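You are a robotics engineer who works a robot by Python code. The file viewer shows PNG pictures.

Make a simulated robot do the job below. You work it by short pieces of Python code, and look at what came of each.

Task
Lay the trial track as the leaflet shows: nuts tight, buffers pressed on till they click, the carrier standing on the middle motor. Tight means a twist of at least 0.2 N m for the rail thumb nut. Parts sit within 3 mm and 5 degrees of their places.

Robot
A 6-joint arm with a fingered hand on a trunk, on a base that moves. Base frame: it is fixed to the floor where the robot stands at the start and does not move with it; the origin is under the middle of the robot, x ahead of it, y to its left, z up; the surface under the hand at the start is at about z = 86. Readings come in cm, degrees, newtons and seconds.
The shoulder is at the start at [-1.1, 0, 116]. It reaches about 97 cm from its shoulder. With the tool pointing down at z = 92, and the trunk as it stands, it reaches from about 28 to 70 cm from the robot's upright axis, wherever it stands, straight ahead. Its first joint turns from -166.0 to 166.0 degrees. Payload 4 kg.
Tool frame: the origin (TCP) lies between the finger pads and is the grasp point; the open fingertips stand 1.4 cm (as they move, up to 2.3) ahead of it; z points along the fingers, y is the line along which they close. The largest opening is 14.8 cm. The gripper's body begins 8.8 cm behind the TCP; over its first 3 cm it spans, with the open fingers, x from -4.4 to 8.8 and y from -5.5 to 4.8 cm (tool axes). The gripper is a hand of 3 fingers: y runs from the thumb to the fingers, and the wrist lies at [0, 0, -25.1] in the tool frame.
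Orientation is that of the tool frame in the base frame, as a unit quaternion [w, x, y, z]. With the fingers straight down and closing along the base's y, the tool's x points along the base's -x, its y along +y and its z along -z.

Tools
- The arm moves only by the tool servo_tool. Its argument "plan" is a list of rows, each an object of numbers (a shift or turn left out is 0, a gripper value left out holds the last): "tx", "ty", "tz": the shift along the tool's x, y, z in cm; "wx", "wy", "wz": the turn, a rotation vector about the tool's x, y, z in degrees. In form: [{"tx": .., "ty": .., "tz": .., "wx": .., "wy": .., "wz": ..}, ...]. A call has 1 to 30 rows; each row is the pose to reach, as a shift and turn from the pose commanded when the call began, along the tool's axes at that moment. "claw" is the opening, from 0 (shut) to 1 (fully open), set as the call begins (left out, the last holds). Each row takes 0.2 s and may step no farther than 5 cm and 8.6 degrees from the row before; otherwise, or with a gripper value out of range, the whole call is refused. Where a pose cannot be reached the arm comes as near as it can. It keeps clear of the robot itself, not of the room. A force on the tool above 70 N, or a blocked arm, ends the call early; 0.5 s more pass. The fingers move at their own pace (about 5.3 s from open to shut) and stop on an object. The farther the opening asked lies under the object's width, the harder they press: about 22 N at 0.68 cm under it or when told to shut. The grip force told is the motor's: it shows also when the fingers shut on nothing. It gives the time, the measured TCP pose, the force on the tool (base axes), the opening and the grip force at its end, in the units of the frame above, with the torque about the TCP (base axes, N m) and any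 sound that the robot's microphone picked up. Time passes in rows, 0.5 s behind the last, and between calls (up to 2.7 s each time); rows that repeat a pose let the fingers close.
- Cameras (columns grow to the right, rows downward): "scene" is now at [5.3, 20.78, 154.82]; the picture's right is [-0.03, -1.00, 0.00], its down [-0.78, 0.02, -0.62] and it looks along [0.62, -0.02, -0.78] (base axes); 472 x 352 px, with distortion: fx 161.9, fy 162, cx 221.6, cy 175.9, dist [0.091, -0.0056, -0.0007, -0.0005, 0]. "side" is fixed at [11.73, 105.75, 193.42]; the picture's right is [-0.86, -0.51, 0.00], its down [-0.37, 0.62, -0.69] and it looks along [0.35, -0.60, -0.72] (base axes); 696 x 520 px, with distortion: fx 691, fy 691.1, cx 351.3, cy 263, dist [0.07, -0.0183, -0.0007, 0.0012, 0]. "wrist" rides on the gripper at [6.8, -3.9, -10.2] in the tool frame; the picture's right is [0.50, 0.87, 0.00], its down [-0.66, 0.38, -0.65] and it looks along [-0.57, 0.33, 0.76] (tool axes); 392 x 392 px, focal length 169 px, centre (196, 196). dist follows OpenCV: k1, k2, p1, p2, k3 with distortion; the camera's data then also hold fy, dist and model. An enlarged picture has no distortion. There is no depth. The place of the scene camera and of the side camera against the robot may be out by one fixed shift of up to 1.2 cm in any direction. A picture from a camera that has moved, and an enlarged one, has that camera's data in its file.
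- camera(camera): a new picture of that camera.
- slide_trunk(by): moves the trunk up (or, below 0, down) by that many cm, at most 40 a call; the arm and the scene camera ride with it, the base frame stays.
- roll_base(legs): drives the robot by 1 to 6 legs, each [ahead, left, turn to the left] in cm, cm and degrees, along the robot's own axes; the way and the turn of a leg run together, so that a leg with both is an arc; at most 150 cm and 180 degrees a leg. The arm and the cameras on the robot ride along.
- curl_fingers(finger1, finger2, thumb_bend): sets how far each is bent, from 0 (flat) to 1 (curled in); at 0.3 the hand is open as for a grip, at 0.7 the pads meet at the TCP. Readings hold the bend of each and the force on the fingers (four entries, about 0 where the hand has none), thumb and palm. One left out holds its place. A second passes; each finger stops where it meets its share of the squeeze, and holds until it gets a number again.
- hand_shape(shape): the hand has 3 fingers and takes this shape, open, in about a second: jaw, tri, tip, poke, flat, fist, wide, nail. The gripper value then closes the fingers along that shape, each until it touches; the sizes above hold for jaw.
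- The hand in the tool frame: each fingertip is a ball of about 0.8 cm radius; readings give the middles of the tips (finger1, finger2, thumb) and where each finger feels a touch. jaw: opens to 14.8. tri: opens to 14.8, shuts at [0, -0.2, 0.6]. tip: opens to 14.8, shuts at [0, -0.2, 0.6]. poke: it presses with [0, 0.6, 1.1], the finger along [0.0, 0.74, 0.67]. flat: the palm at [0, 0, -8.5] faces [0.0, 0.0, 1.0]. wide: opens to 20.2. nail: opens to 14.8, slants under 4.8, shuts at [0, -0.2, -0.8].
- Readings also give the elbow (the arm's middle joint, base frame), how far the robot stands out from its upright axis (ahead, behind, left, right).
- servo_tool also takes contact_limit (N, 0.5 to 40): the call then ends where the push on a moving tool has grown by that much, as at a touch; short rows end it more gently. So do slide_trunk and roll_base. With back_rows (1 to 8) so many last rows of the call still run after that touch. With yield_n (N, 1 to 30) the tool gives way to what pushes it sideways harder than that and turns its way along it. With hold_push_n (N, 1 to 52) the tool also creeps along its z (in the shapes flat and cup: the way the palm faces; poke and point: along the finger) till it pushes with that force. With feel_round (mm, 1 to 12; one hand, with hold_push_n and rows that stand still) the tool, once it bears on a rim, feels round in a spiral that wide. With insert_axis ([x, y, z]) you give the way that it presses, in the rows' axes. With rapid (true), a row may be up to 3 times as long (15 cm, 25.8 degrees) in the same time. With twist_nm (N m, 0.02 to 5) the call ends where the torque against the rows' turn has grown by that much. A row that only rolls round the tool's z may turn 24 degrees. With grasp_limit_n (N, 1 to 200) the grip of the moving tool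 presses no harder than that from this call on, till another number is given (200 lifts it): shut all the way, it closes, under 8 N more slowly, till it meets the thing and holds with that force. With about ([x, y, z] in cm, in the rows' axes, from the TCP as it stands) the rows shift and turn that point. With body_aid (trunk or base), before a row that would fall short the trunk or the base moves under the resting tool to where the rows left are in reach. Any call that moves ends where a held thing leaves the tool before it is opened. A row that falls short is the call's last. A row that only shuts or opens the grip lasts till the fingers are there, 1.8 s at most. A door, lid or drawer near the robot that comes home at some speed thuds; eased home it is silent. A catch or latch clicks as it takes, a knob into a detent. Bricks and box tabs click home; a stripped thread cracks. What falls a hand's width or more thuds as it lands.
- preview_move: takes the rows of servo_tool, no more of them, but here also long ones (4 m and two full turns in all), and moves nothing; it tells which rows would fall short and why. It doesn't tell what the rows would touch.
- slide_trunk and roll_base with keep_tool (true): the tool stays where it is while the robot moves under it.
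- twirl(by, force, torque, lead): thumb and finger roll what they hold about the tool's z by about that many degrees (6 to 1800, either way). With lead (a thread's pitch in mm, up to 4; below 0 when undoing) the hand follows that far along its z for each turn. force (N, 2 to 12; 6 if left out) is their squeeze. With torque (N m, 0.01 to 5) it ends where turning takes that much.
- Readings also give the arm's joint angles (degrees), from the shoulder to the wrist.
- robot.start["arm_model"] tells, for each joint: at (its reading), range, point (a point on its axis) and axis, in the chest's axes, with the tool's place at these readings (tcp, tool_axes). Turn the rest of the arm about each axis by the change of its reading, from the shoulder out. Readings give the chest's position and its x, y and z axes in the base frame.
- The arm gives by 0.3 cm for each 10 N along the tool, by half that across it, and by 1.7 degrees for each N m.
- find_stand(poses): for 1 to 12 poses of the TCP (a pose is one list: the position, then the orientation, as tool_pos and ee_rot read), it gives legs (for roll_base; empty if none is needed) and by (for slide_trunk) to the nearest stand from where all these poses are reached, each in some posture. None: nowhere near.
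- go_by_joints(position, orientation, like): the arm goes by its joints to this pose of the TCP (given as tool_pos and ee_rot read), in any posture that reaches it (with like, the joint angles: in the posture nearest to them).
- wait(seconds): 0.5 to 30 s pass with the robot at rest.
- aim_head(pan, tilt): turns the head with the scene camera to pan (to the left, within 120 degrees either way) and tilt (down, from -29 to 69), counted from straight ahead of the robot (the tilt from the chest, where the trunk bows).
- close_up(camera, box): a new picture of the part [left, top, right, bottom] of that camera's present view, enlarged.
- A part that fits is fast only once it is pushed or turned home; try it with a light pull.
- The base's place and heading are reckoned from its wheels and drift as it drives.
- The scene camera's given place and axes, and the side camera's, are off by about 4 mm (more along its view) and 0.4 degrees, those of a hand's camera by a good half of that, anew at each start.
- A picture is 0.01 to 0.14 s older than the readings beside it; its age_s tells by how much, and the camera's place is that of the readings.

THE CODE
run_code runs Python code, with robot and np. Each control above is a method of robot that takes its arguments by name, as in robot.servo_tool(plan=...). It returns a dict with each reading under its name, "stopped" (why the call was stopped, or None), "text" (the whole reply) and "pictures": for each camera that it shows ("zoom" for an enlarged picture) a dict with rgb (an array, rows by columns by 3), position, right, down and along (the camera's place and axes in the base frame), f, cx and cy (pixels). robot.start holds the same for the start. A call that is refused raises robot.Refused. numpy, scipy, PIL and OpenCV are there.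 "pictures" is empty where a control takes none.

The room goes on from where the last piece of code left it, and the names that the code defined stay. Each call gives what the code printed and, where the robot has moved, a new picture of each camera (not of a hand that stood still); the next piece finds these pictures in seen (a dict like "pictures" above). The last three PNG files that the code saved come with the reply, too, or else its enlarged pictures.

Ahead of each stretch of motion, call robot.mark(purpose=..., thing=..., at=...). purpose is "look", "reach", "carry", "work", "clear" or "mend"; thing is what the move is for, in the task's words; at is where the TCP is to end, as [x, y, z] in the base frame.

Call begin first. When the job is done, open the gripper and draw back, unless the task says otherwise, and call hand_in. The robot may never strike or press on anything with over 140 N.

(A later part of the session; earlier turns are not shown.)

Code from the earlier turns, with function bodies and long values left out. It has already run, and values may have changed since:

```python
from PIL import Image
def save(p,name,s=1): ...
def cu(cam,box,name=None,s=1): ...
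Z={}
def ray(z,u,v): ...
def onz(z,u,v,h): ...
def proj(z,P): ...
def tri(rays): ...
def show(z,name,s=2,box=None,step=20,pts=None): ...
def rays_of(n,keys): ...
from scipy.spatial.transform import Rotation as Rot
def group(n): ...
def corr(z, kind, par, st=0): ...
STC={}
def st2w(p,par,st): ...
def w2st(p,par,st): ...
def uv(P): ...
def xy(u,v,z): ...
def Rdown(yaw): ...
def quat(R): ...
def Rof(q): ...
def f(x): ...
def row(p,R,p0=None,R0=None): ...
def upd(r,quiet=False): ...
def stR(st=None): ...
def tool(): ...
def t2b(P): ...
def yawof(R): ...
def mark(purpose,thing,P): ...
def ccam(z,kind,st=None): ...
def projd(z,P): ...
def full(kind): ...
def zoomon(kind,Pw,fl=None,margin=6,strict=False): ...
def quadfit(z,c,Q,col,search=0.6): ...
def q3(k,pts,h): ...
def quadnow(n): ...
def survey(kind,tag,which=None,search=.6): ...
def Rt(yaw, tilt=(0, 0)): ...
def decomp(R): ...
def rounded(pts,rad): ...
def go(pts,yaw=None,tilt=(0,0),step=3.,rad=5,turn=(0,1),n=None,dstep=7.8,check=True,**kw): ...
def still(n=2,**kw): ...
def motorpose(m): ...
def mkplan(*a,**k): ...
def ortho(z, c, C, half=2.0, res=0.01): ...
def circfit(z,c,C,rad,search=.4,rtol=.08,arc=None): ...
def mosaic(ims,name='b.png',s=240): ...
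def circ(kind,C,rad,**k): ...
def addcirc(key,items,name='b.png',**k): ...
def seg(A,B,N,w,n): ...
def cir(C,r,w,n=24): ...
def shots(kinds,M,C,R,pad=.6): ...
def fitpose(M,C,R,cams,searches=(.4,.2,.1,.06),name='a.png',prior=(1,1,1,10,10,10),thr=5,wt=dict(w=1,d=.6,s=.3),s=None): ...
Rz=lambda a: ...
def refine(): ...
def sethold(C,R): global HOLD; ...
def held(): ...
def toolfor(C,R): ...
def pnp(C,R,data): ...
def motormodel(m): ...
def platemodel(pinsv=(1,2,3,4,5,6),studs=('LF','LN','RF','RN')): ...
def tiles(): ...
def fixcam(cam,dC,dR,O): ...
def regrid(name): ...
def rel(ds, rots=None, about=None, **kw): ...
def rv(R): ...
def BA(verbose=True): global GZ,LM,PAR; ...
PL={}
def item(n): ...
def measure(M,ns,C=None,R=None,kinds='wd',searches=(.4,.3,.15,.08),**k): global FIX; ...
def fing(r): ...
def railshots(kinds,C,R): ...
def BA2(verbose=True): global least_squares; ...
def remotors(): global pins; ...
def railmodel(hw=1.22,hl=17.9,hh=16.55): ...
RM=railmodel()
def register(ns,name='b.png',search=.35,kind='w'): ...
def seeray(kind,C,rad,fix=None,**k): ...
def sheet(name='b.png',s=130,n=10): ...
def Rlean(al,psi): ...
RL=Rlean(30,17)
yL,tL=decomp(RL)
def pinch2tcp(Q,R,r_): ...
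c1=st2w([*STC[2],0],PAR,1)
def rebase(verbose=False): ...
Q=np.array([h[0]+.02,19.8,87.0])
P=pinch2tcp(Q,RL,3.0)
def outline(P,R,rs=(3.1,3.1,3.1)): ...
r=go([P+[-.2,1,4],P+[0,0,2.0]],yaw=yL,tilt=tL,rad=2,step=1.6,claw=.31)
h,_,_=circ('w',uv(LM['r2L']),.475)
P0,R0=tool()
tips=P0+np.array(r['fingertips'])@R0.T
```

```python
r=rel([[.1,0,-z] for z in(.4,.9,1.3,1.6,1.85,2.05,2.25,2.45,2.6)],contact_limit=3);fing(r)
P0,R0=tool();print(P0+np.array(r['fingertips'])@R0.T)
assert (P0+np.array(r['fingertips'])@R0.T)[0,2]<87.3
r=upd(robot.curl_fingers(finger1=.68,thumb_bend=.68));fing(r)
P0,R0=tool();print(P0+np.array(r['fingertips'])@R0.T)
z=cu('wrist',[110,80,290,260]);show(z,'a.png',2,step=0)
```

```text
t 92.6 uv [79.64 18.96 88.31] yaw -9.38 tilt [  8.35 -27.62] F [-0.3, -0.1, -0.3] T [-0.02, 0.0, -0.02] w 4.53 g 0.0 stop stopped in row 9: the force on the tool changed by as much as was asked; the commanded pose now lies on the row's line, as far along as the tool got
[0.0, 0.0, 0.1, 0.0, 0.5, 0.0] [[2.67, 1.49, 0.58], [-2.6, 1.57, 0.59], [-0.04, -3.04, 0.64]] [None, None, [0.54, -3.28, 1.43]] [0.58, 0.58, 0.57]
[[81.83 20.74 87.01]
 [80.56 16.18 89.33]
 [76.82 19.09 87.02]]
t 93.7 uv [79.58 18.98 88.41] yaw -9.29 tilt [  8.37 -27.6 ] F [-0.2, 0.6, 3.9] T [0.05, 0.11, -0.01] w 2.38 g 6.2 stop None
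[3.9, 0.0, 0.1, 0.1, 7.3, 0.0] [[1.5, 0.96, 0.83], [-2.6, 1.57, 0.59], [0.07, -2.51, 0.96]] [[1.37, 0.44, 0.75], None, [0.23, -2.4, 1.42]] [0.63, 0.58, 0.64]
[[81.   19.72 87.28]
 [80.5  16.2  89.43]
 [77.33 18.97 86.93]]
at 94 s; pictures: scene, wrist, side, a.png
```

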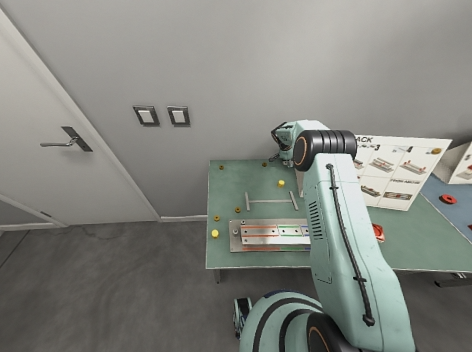

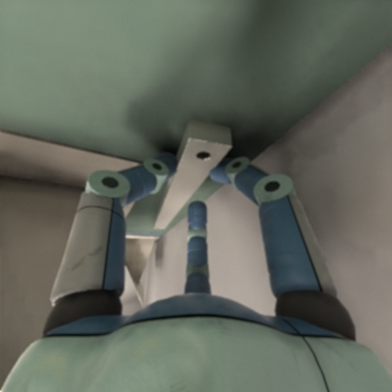

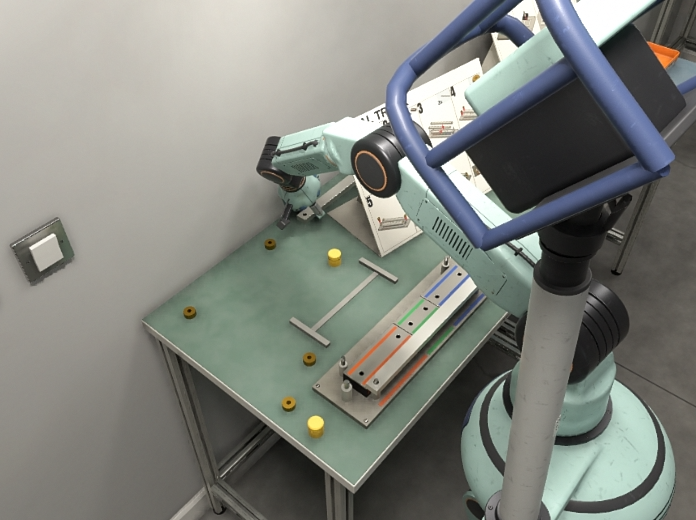

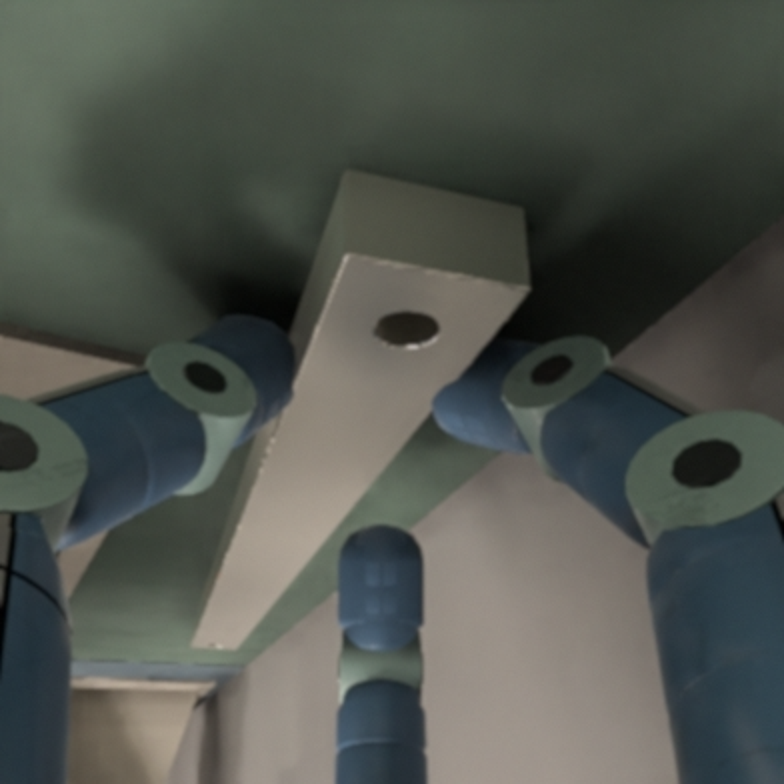

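```python
Qp=np.array([79.17,19.35,87.1]);Pg,Rg=tool()
mark('work','second rail',Pg+[-5.4,21.5,0])
r=rel([[0,0,.2],[0,.1,.5],[0,.4,.9],[-.05,.9,1.3],[-.1,1.5,1.5]]);fing(r)
P0,R0=tool();print(P0+np.array(r['fingertips'])@R0.T)
z=cu('wrist',[110,80,290,260]);show(z,'a.png',2,step=0)
```

```text
t 95.0 uv [79.55 20.45 89.64] yaw -9.39 tilt [  8.36 -27.45] F [0.1, -1.4, -2.0] T [-0.01, -0.02, -0.03] w 2.41 g 3.1 stop None
[3.1, 0.1, 0.1, 0.1, 3.1, 0.0] [[1.58, 0.91, 0.9], [-2.6, 1.57, 0.59], [-0.04, -2.66, 0.98]] [[1.41, 0.29, 0.77], None, [0.11, -2.1, 1.12]] [0.63, 0.58, 0.64]
[[80.96 21.24 88.4 ]
 [80.47 17.68 90.65]
 [77.14 20.37 88.15]]
at 95 s; pictures: scene, wrist, side, a.png
```

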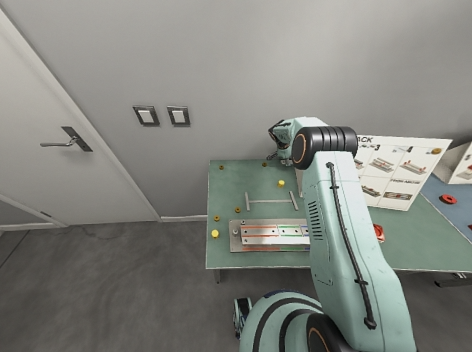

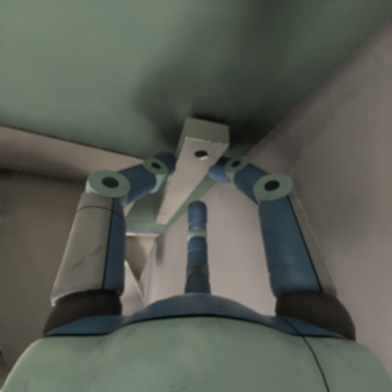

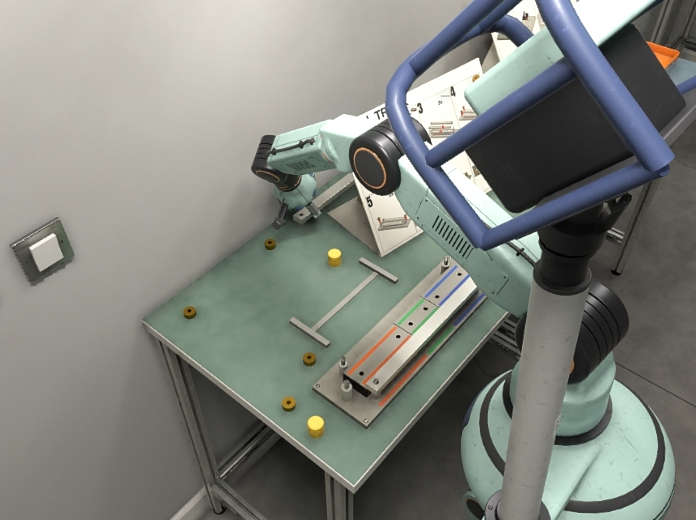

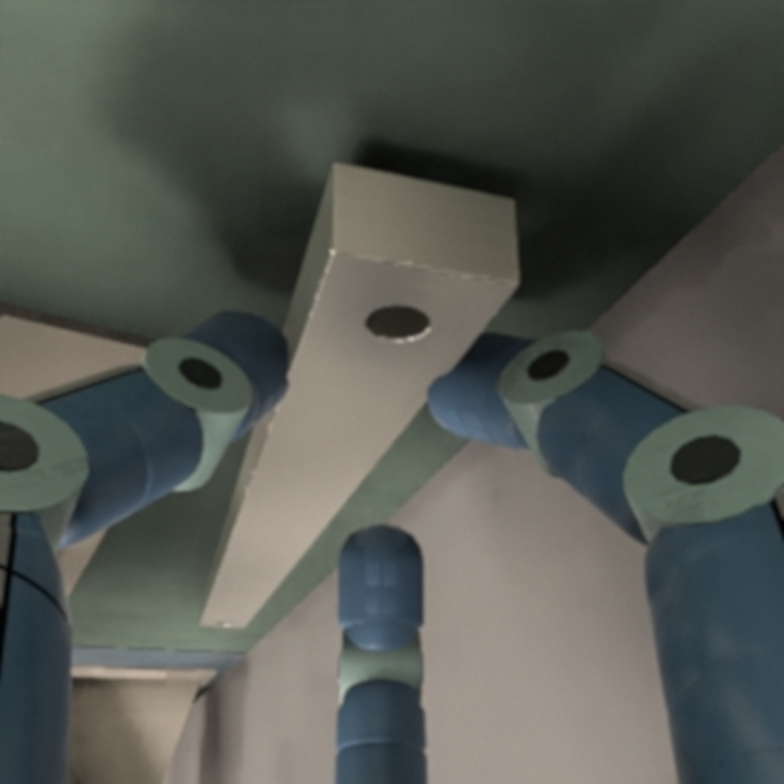

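```python
r=upd(robot.curl_fingers(thumb_bend=.715));fing(r)
P0,R0=tool();Q0=(P0+np.array(r['fingertips'])@R0.T)[[0,2]].mean(0);print(Q0)
assert min(r['finger forces'][0],r['finger forces'][4])>2.5
f=np.array([.04,.12,.24,.38,.52,.66,.8,.92,1])
r=rel([[-3.6*a,10*a,.9*min(1,a*2)] for a in f],[[0,0,6.8*a] for a in f],about=Q0);fing(r)
refine();P0,R0=tool();print(P0+np.array(r['fingertips'])@R0.T)
Z['t']=cu('wrist',[110,80,290,260]);show(Z['t'],'a.png',2,step=0)
show(cu('side',[230,160,370,265]),'b.png',1.3,step=0)
```

```text
t 95.9 uv [79.57 20.43 89.61] yaw -9.48 tilt [  8.34 -27.47] F [0.3, 1.9, -1.2] T [0.03, -0.01, -0.06] w 2.32 g 7.1 stop None
[6.9, 0.0, 0.0, 0.1, 7.2, 0.1] [[1.61, 1.32, 0.92], [-2.6, 1.57, 0.59], [-0.01, -2.19, 1.06]] [[1.52, 0.83, 0.86], None, [0.2, -1.54, 1.11]] [0.62, 0.58, 0.67]
[79.5  20.71 88.3 ]
t 98.1 uv [75.9  30.49 90.74] yaw -2.73 tilt [ 11.64 -26.26] F [-0.5, -0.9, -2.3] T [0.0, 0.02, -0.03] w 2.29 g 7.3 stop None
[7.1, 0.0, 0.0, 0.1, 7.2, 0.0] [[1.7, 1.22, 0.95], [-2.6, 1.57, 0.59], [-0.03, -2.26, 1.1]] [[1.5, 0.73, 0.82], None, [0.13, -1.71, 1.03]] [0.62, 0.58, 0.67]
[[77.54 31.51 89.49]
 [77.13 27.84 91.75]
 [73.94 30.06 89.23]]
at 98 s; pictures: scene, wrist, side, a.png, b.png
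```

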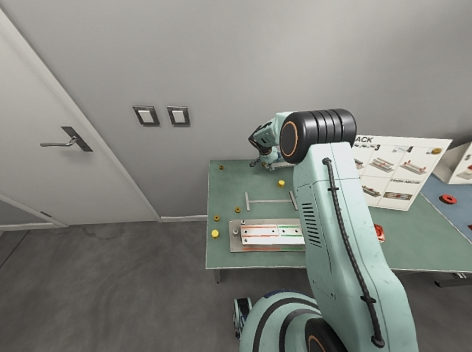

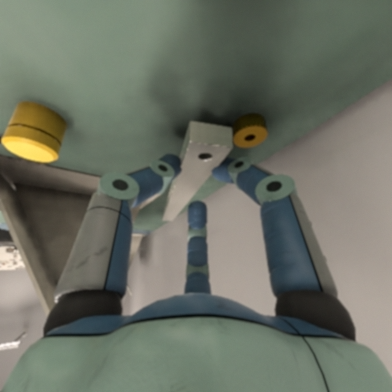

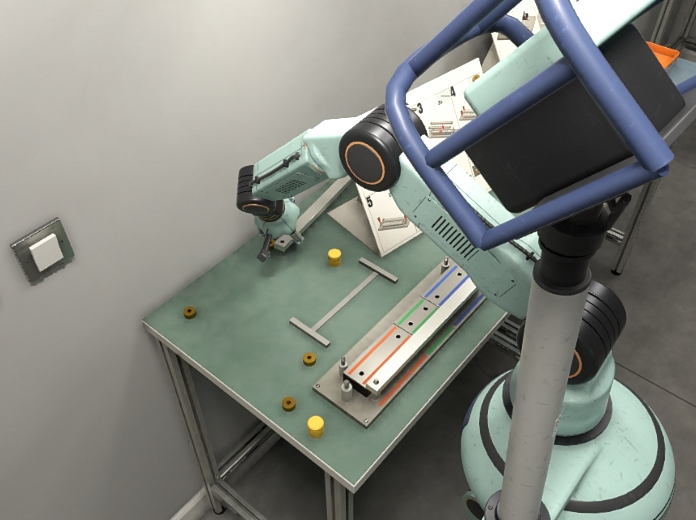

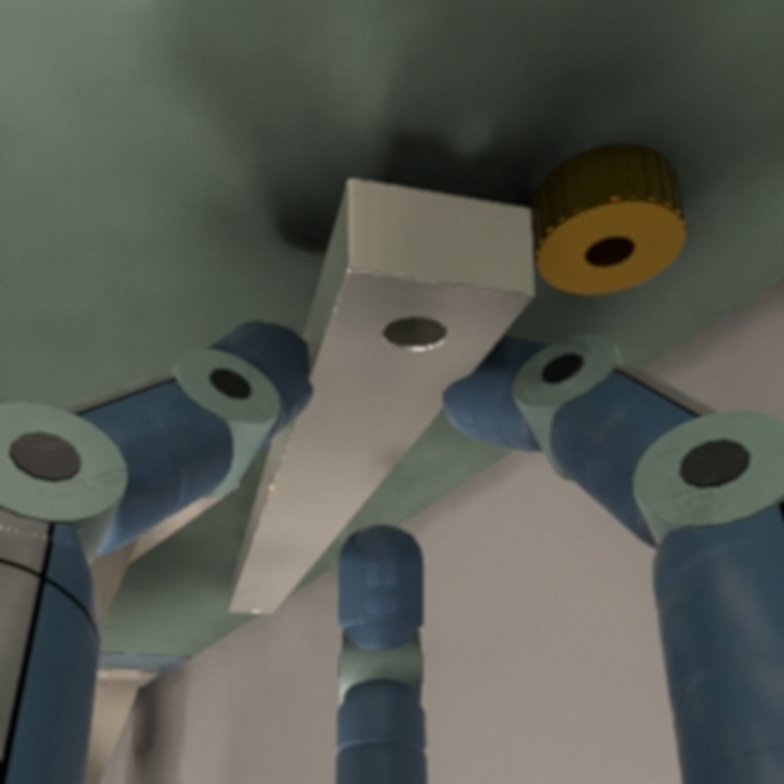

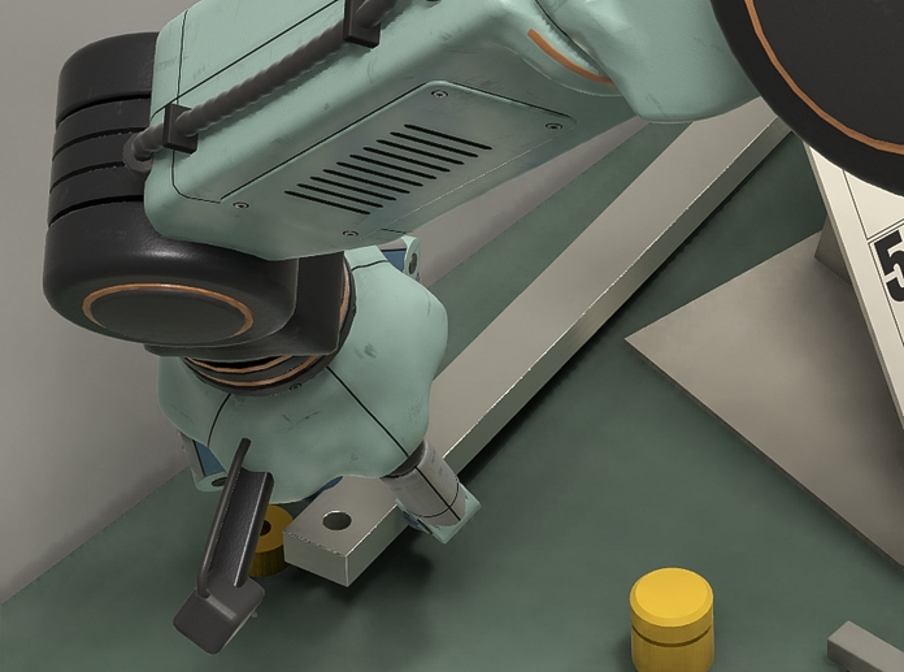

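```python
cw=ccam(Z['t'],'w');E=uv(onz(cw,251/2-.5,611/2-.5,87.37));P0,R0=tool();Q0=(P0+np.array(r['fingertips'])@R0.T)[[0,2]].mean(0)
a0=np.degrees(np.arctan2(E[0]-Q0[0],Q0[1]-E[1]));print(E,Q0,a0)
Qt=np.array([74.2,43.5]);da=9.8-a0;assert abs(da)<6
f=np.array([.04,.12,.24,.37,.5,.63,.76,.87,.95,.99,1,1,1]);zz=[0,0,0,0,-.1,-.3,-.6,-1,-1.4,-1.75,-2.0,-2.15,-2.25]
r=rel([[(Qt[0]-Q0[0])*a,(Qt[1]-Q0[1])*a,b] for a,b in zip(f,zz)],[[0,0,da*a] for a in f],about=Q0);fing(r)
refine();P0,R0=tool();print(P0+np.array(r['fingertips'])@R0.T)
show(cu('side',[205,170,385,305]),'b.png',1.3,step=0)
```

```text
[81.28  0.5  87.37] [75.74 30.78 89.36] 10.364468371355334
t 100.9 uv [74.35 43.26 88.61] yaw -3.22 tilt [ 11.52 -26.3 ] F [-0.5, 0.0, 2.4] T [0.01, -0.02, 0.01] w 2.28 g 7.8 stop None
[7.7, 0.0, 0.0, 0.0, 8.0, 0.0] [[1.7, 1.22, 0.95], [-2.6, 1.57, 0.59], [0.07, -2.13, 0.98]] [[1.51, 0.74, 0.85], None, [0.19, -1.66, 1.06]] [0.62, 0.58, 0.67]
[[76.   44.27 87.36]
 [75.57 40.6  89.62]
 [72.51 42.98 87.19]]
at 101 s; pictures: scene, wrist, side, b.png
```

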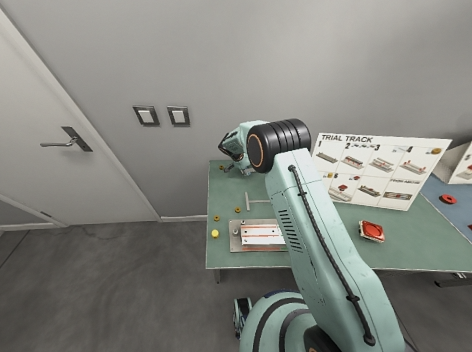

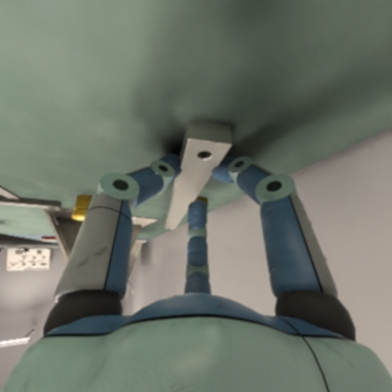

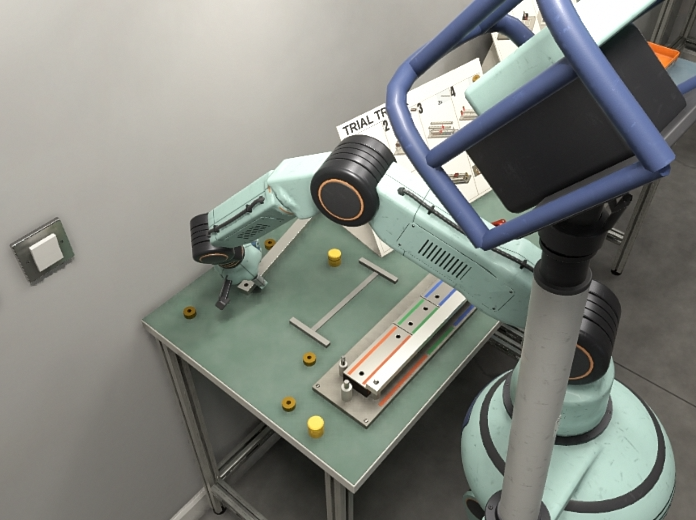

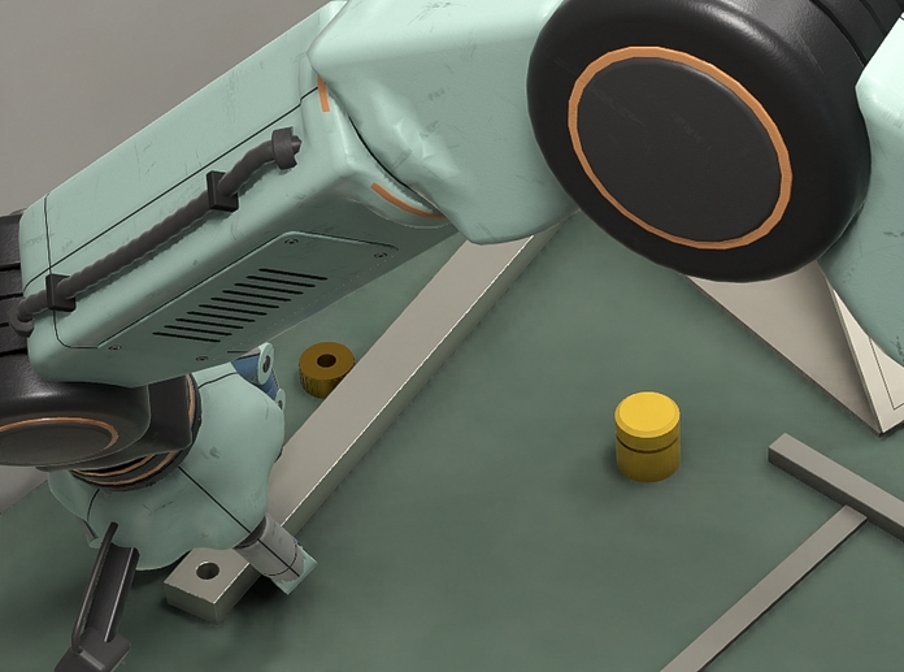

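```python
C,R=fitpose(RM,[76.6,29.6,87.33],Rz(10),railshots('d',np.array([76.6,29.6,87.33]),Rz(10)),searches=(.7,.4,.2,.1),prior=(1,1,.01,.01,.01,2),name=None)
P0,R0=tool();Q0=(P0+np.array(r['fingertips'])@R0.T)[[0,2]].mean(0);a0=rv(R)[2];Qt=np.array([71.3,48.3]);da=13-a0;assert abs(da)<6
f=np.array([.06,.2,.4,.6,.8,.94,1]);zz=[.2,.4,.45,.45,.4,.2,.05]
r=rel([[(Qt[0]-Q0[0])*a,(Qt[1]-Q0[1])*a,b] for a,b in zip(f,zz)],[[0,0,da*a] for a in f],about=Q0);fing(r)
P0=tool()[0];mark('clear','second rail',P0+[0,0,3])
r=still(1,claw=.33);fing(r)
c=np.array([*Qt,87.33])+Rz(13)@[0,-14.3,0];mark('reach','second rail',c+[0,0,.3])
r=go([P0+[0,0,3.6],c+[0,0,4]],yaw=13,rad=2,turn=(.15,.95),step=2.2,claw=.45)
refine();cams=railshots('wd',c,Rz(13))
C,R=fitpose(RM,c,Rz(13),cams[3:],searches=(.7,.4,.2,.1),prior=(1,1,.01,.01,.01,2),name='b.png')
C,R=fitpose(RM,C,R,cams[:3],searches=(.3,.2,.1),prior=(1,.05,.01,.01,.01,.3),s=1);print(uv(LM['nB']))
```

```text
dd C [76.94 29.52 87.33] rot [ 0.   -0.   11.14] inl 92 / 452
t 102.9 uv [71.4  47.85 88.56] yaw -1.15 tilt [ 12.15 -26.07] F [0.0, 0.4, 0.3] T [-0.02, -0.02, 0.0] w 2.25 g 8.1 stop None
[7.8, 0.0, 0.0, 0.1, 7.3, 0.0] [[1.67, 1.13, 1.02], [-2.6, 1.57, 0.59], [0.04, -2.17, 1.1]] [[1.55, 0.7, 0.84], None, [0.31, -1.62, 1.05]] [0.62, 0.58, 0.67]
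t 104.6 uv [71.45 47.94 88.54] yaw -1.15 tilt [ 12.15 -26.07] F [0.2, -0.6, -0.3] T [0.03, 0.01, -0.05] w 5.04 g 0.0 stop None
[0.1, 0.0, 0.0, 0.0, 0.1, 0.1] [[2.78, 1.66, 0.61], [-2.89, 1.62, 0.58], [-0.05, -3.22, 0.56]] None [0.57, 0.57, 0.56]
t 106.8 uv [74.51 34.27 91.2 ] yaw 12.88 tilt [0.38 0.16] F [-0.4, 0.2, 0.2] T [-0.01, -0.02, -0.01] w 6.66 g 0.2 stop None
dd C [74.71 34.32 87.34] rot [-0.01 -0.   14.42] inl 111 / 452
www C [74.7  34.51 87.33] rot [-0.01 -0.   14.5 ] inl 69 / 678
[79.02 33.33 87.14]
at 107 s; pictures: scene, wrist, side, b.png, a.png
```

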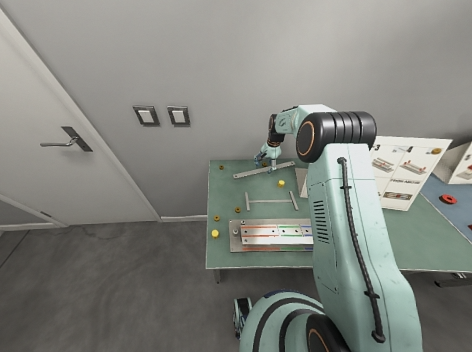

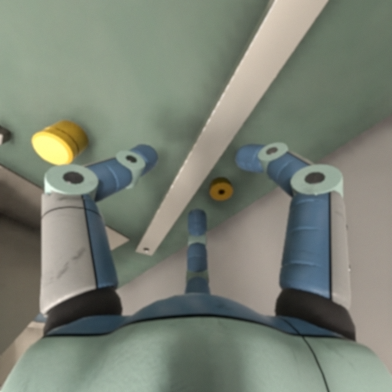

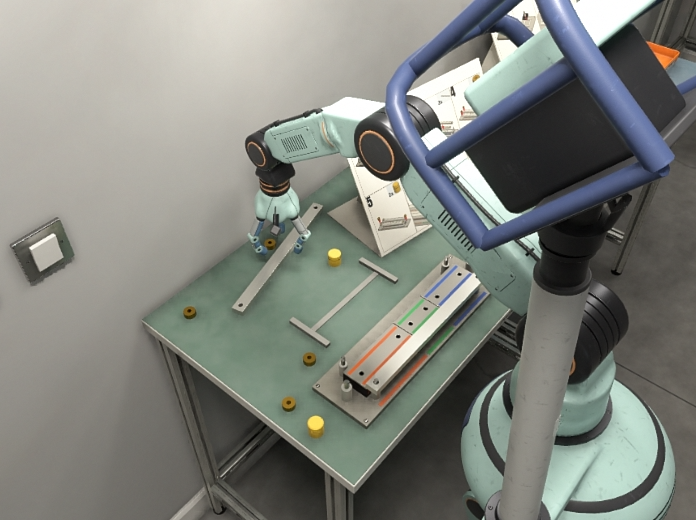

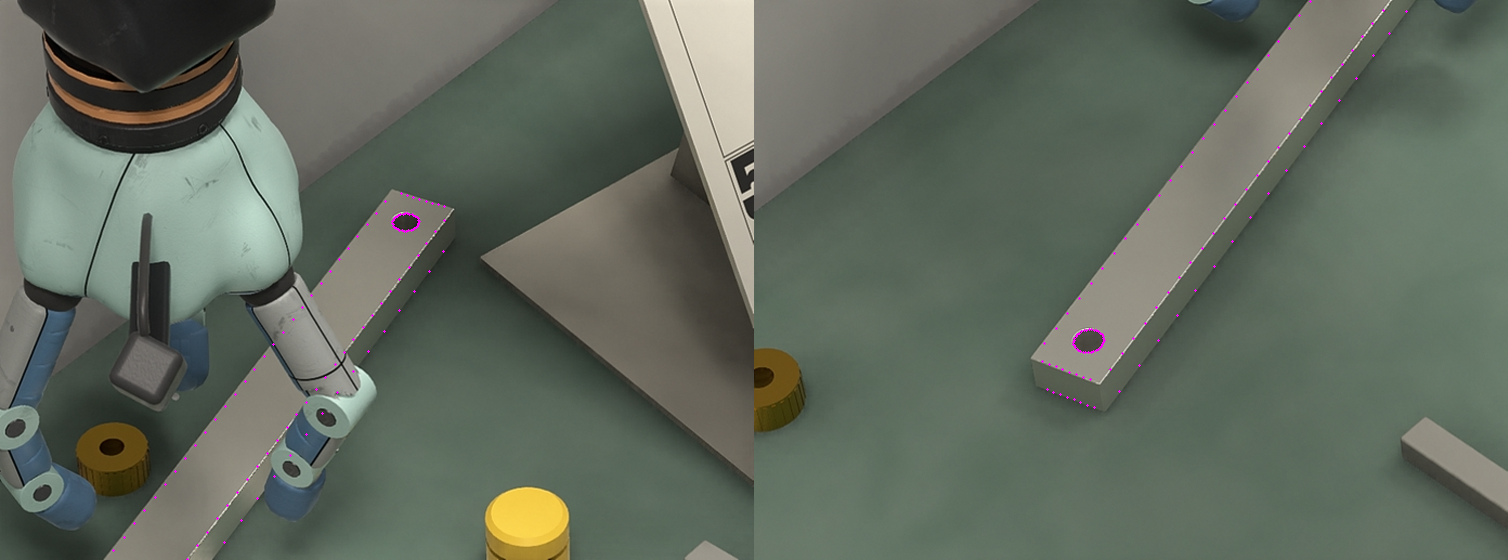

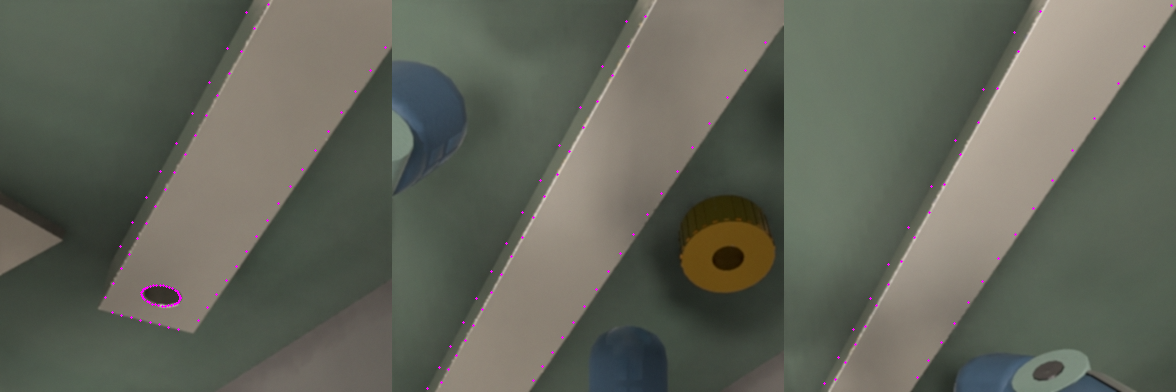

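```python
c=np.array([74.7,34.42,87.33]);G=c+Rz(14.45)@[.32,-1.0,0]
r=go([[G[0],G[1],89.4],[G[0],G[1],88.3]],yaw=14.45,rad=.7,turn=(0,.6),step=1.0)
r=rel([[0,0,-z] for z in np.arange(.25,1.5,.2)],contact_limit=2.5);fing(r)
assert tool()[0][2]<87.9
r=upd(robot.curl_fingers(thumb_bend=.78));fing(r)
refine();z=cu('wrist',[110,110,290,290]);show(z,'a.png',2,step=0)
```

```text
t 108.1 uv [75.29 33.57 88.1 ] yaw 14.10 tilt [-0.03 -0.25] F [-0.6, -0.1, 0.2] T [0.03, -0.01, 0.01] w 6.66 g 0.1 stop None
t 109.8 uv [75.39 33.52 87.5 ] yaw 14.10 tilt [-0.12 -0.19] F [0.3, -0.2, 0.4] T [0.01, 0.0, 0.02] w 6.7 g 0.1 stop stopped in row 6: the force on the tool changed by as much as was asked; the commanded pose now lies on the row's line, as far along as the tool got
[0.4, 0.1, 0.1, 0.0, 0.1, 0.0] [[3.59, 2.11, 0.66], [-3.44, 2.17, 0.58], [-0.02, -4.17, 0.64]] [[3.63, 2.05, 1.5], None, None] [0.52, 0.52, 0.52]
t 111.1 uv [75.35 33.53 87.54] yaw 14.10 tilt [-0.03 -0.25] F [-1.7, 0.2, 1.0] T [0.03, 0.01, 0.01] w 3.67 g 9.4 stop None
[4.4, 4.6, 0.1, 0.1, 10.6, 0.0] [[3.6, 2.5, 0.61], [-3.63, 2.59, 0.57], [0.01, -1.2, 0.64]] [[3.63, 1.99, 0.66], [-3.53, 1.95, 0.6], [0.04, -0.7, 0.66]] [0.51, 0.51, 0.69]
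at 111 s; pictures: scene, wrist, side, a.png
```

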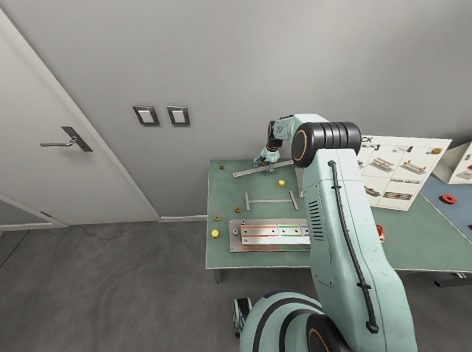

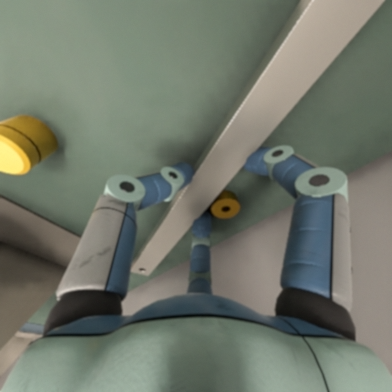

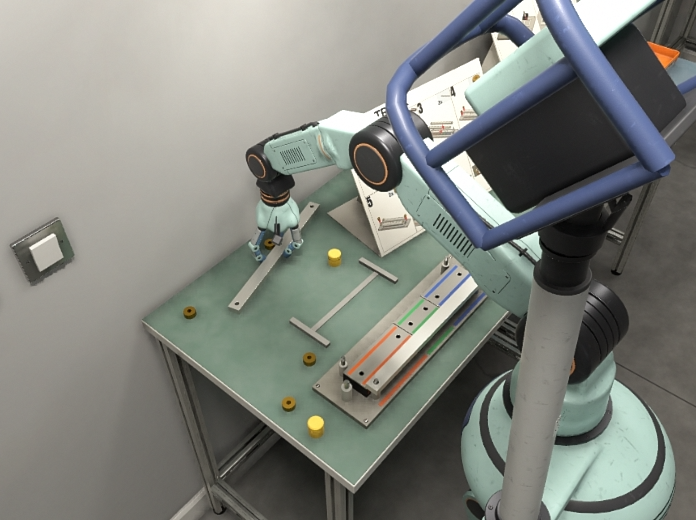

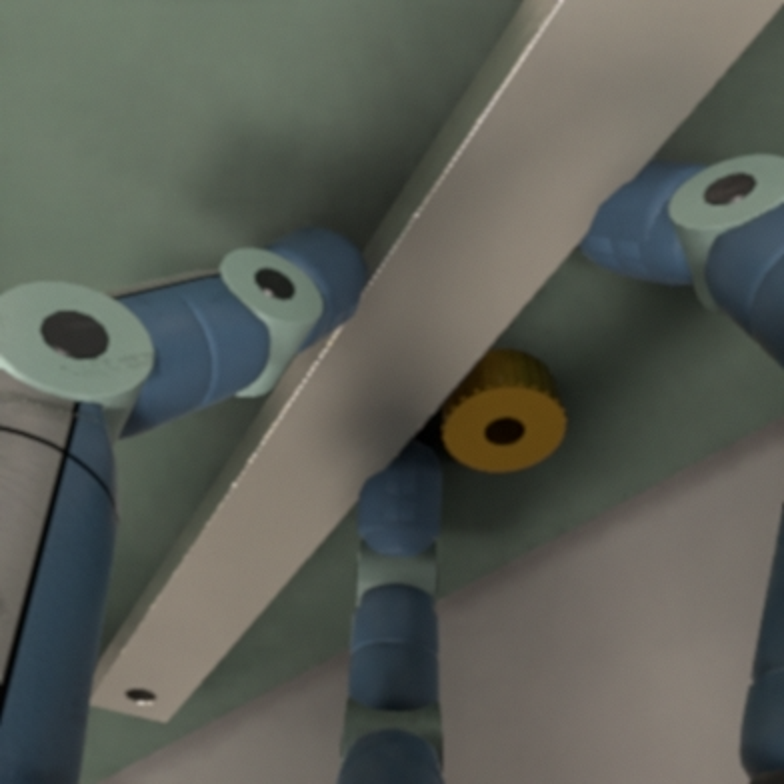

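```python
tf=(uv(LM['stLF'])+uv(LM['stRF']))/2;af=np.degrees(np.arctan2(-(uv(LM['stLF']-LM['stRF']))[0],33.1));print(tf,af)
P0,R0=tool();C=P0+R0@[1,.6,.2];C,R=fitpose(RM,C,Rz(14.2),railshots('d',C,Rz(14.2)),searches=(.5,.2,.1),prior=(1,1,.01,.01,.01,2),name=None);sethold(C,R)
P=np.array([tf[0]-.55,tf[1]-HOLD[0][0],94.9]);mark('carry','second rail',[P[0],P[1],91.8])
r=go([[P0[0]-.5,P0[1]+.5,92],[70,41,95.5],[56,40.5,96],P+[1,.6,.8],P],yaw=-.1,tilt=(-1.3,0),rad=5,turn=(.15,.85),step=2.4);fing(r)
refine();C,R=held();print(C,rv(R))
show(full('w'),'a.png',2,step=0)
```

```text
[43.77 33.17 92.36] -0.06379088422180879
dd C [75.58 34.55 87.34] rot [-0.01 -0.   14.51] inl 111 / 452
in hand [0.94 0.47 0.19]
t 115.7 uv [42.93 31.97 94.87] yaw -0.01 tilt [-1.23  0.14] F [-0.7, -0.8, -3.1] T [-0.02, 0.01, 0.03] w 3.64 g 9.9 stop None
[5.1, 4.6, 0.0, 0.0, 9.7, 0.0] [[3.6, 2.5, 0.61], [-3.63, 2.59, 0.57], [-0.04, -1.12, 0.78]] [[3.52, 1.97, 0.55], [-3.57, 1.97, 0.59], [-0.02, -0.56, 0.7]] [0.51, 0.51, 0.69]
[43.39 32.91 94.67] [0.46 1.12 0.28]
at 116 s; pictures: scene, wrist, side, a.png
```

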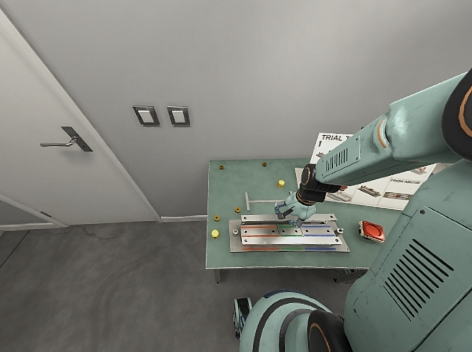

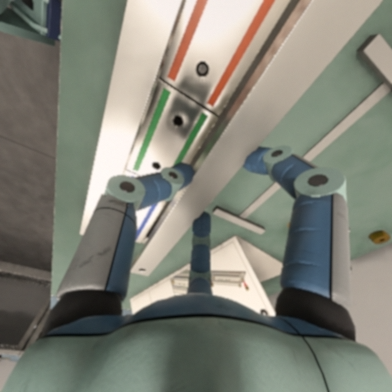

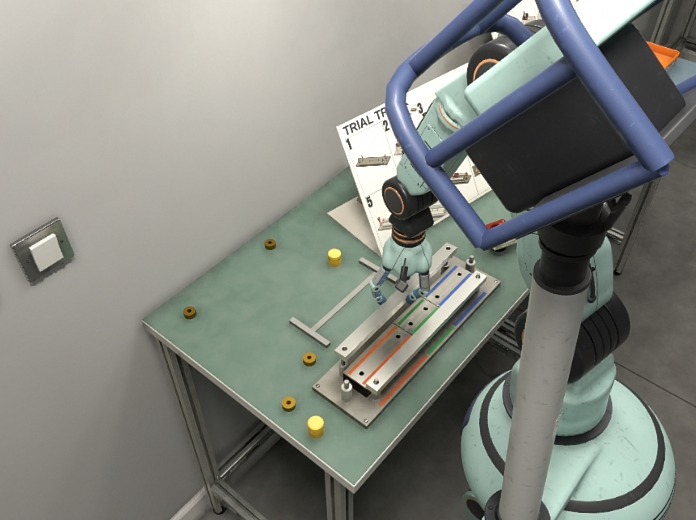

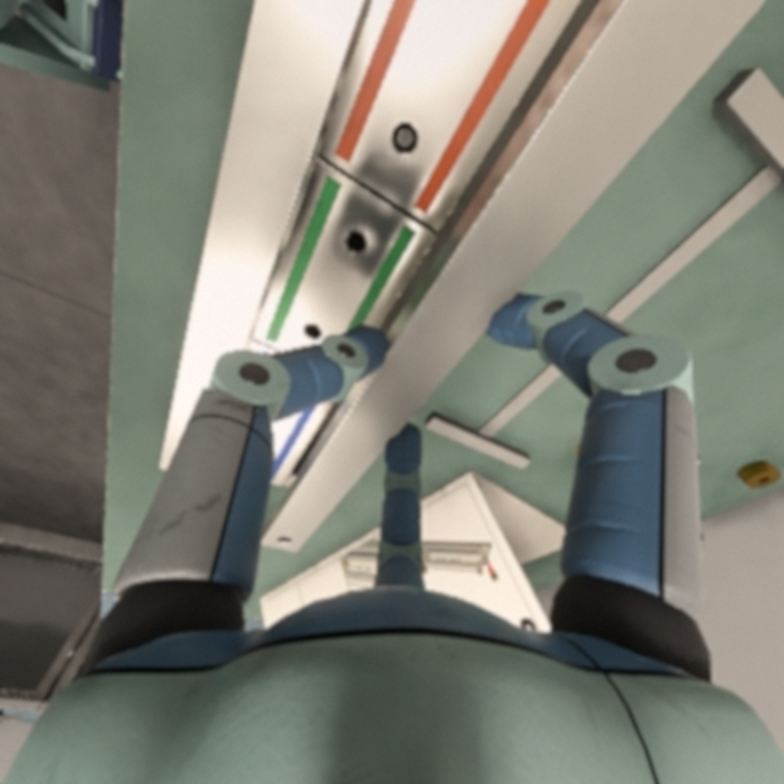

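```python
fd=register(['MoL','MoR','MbR'],None,kind='d');fs=register(['MoL','MbR','MoR','MbL','nC','nD'],None,kind='s');fw=register(['MoR','MgL','MgR','nB'],None)
HH=[]
for s,st in((1,'stLF'),(-1,'stRF')):
    h=C+R@[0,s*16.55,0]+[.1,0,-.15-.3*s];rs=[seeray('d',h,.475,search=.6,rtol=.03),seeray('s',h,.475,fs,search=.6,rtol=.03)]
    print(tri(rs))
    if s<0: rs.append(seeray('w',h,.475,fw,search=.9,rtol=.03));print(tri(rs),tri([rs[0],rs[2]]));rs=[rs[0],rs[2]]
    HH.append(tri(rs)[0]);print(st,uv(LM[st]))
sheet()
dv=HH[0]-HH[1];C1=(HH[0]+HH[1])/2;R1=Rot.from_rotvec([dv[2]/dv[1],0,-dv[0]/dv[1]]).as_matrix();print(C1,rv(R1),np.linalg.norm(dv))
cams=[fixcam(c_,*fw) for c_ in railshots('wd',C1,R1)]
C2,R2=fitpose(RM,C1,R1,cams,searches=(.15,.1),prior=(.05,.05,.05,.2,5,.2),s=None)
im=np.array(Image.open('a.png'));Image.fromarray(im[:,:1680]).save('a.png');Image.fromarray(im[:,1680:]).save('c.png')
```

```text
reg d [-0.01 -0.01 -0.03  0.06  0.    0.04] {'MoL': 0.0, 'MoR': 0.0, 'MbR': 0.0}
reg s [ 0.04  0.02 -0.02 -0.08 -0.04  0.01] {'MoL': 0.01, 'MbR': 0.0, 'MoR': 0.01, 'MbL': 0.0, 'nC': 0.01, 'nD': 0.0}
reg w [ 0.02  0.01  0.03 -0.02 -0.05 -0.08] {'MoR': 0.01, 'MgL': 0.02, 'MgR': 0.01, 'nB': 0.0}
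(array([43.67, 49.39, 94.46]), [0.011646439399590054, 0.011646439399588832])
stLF [43.78 49.71 92.36]
(array([43.91, 16.08, 94.26]), [0.003007150594510825, 0.0030071505945432273])
(array([43.85, 16.19, 94.41]), [0.0199013889946908, 0.008918788387305473, 0.01964290713347059]) (array([43.85, 16.22, 94.43]), [0.01828675877800538, 0.018286758778001552])
stRF [43.75 16.63 92.36]
[43.76 32.81 94.44] [0.06 0.   0.31] 33.17010988942428
wwwdd C [43.75 32.82 94.44] rot [-0.04 -3.78  0.29] inl 240 / 1130
at 116 s; pictures: b.png, a.png, c.png
```

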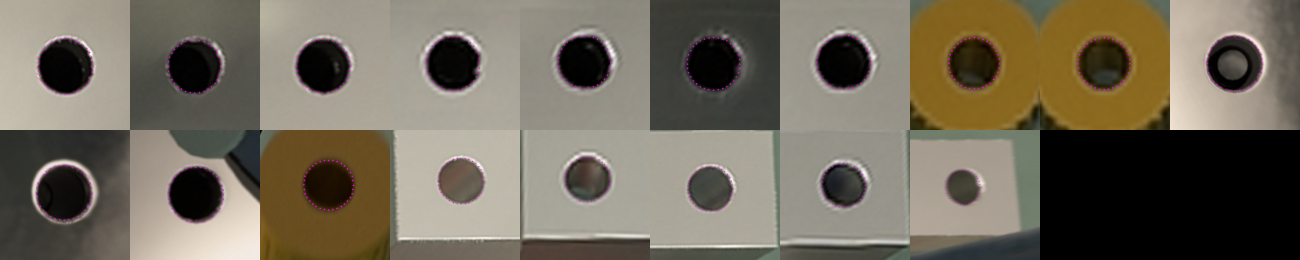

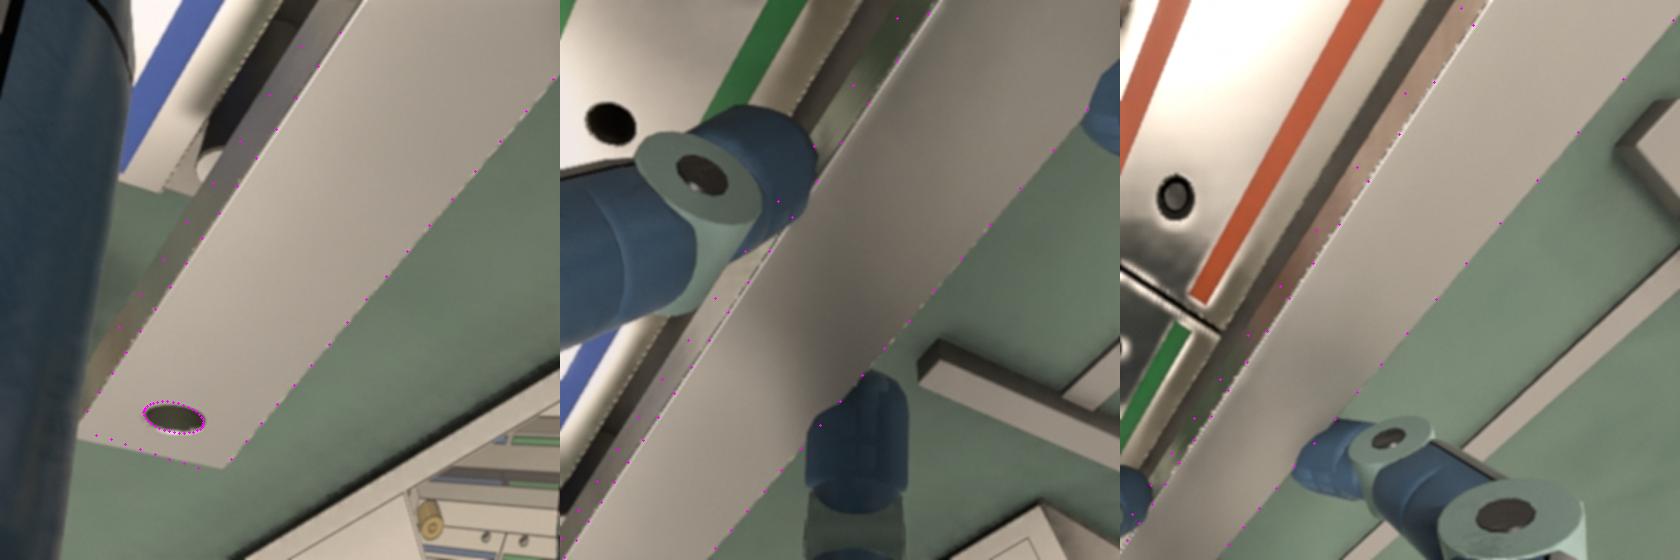

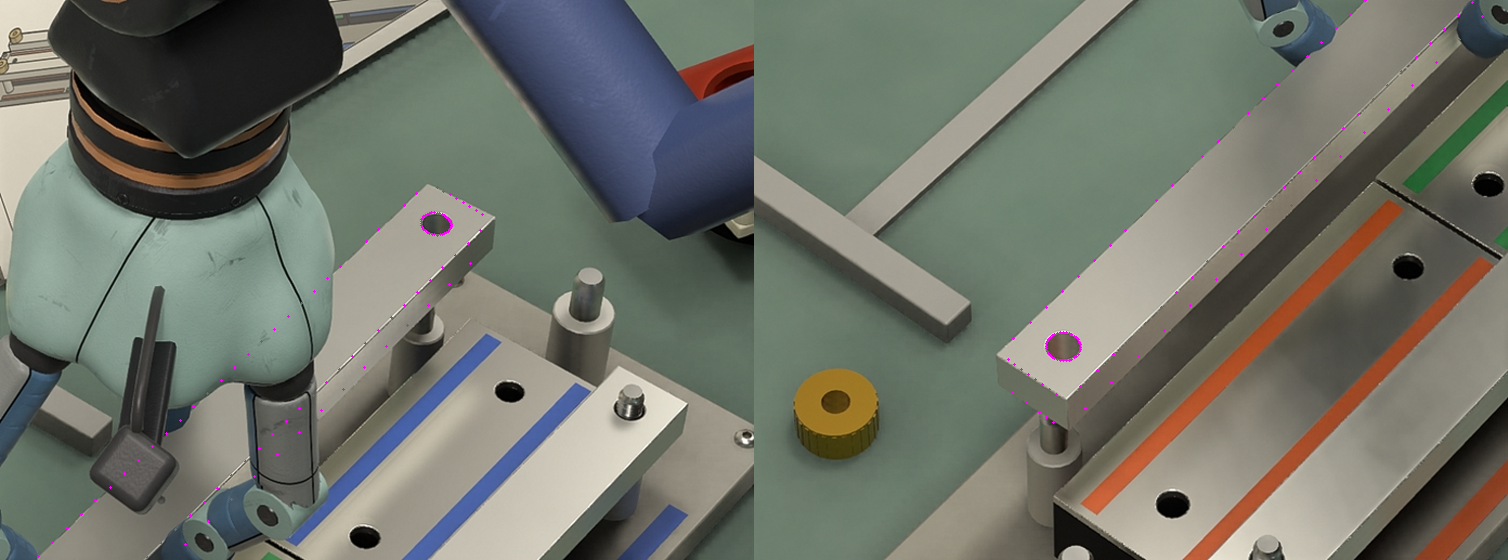

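```python
C=C1;sethold(C1+fw[0],R1);w=np.array([-.03,.6,af-.31]);d=np.array([tf[0]-C[0],tf[1]-C[1]-.02,0])
ds=[d*.7]+[d+[0,0,-z] for z in(.15,.4,.6,.8,1.0,1.25,1.5,1.8,2.1,2.4,2.7,2.95,3.15,3.3)]
r=rel(ds,[w]*len(ds),about=C,contact_limit=10);fing(r)
refine();C,R=held();print(C)
show(zoomon('d',[xy(40,46,88),xy(47,53,93)]),'a.png',1,step=0);show(zoomon('d',[xy(40,13,88),xy(47,20,93)]),'b.png',1,step=0)
```

```text
in hand [0.84 0.85 0.38]
t 119.0 uv [43.13 32.33 91.74] yaw -0.01 tilt [-1.79  0.01] F [0.3, 0.0, 5.0] T [-0.04, -0.1, -0.01] w 3.66 g 10.5 stop None
[5.4, 4.9, 0.0, 0.0, 10.7, 0.1] [[3.61, 2.6, 0.57], [-3.63, 2.59, 0.57], [-0.07, -1.1, 0.58]] [[3.63, 1.98, 0.74], [-3.59, 2.02, 0.55], [-0.03, -0.61, 0.62]] [0.51, 0.51, 0.69]
[43.97 33.17 91.34]
at 119 s; pictures: scene, wrist, side, a.png, b.png
```

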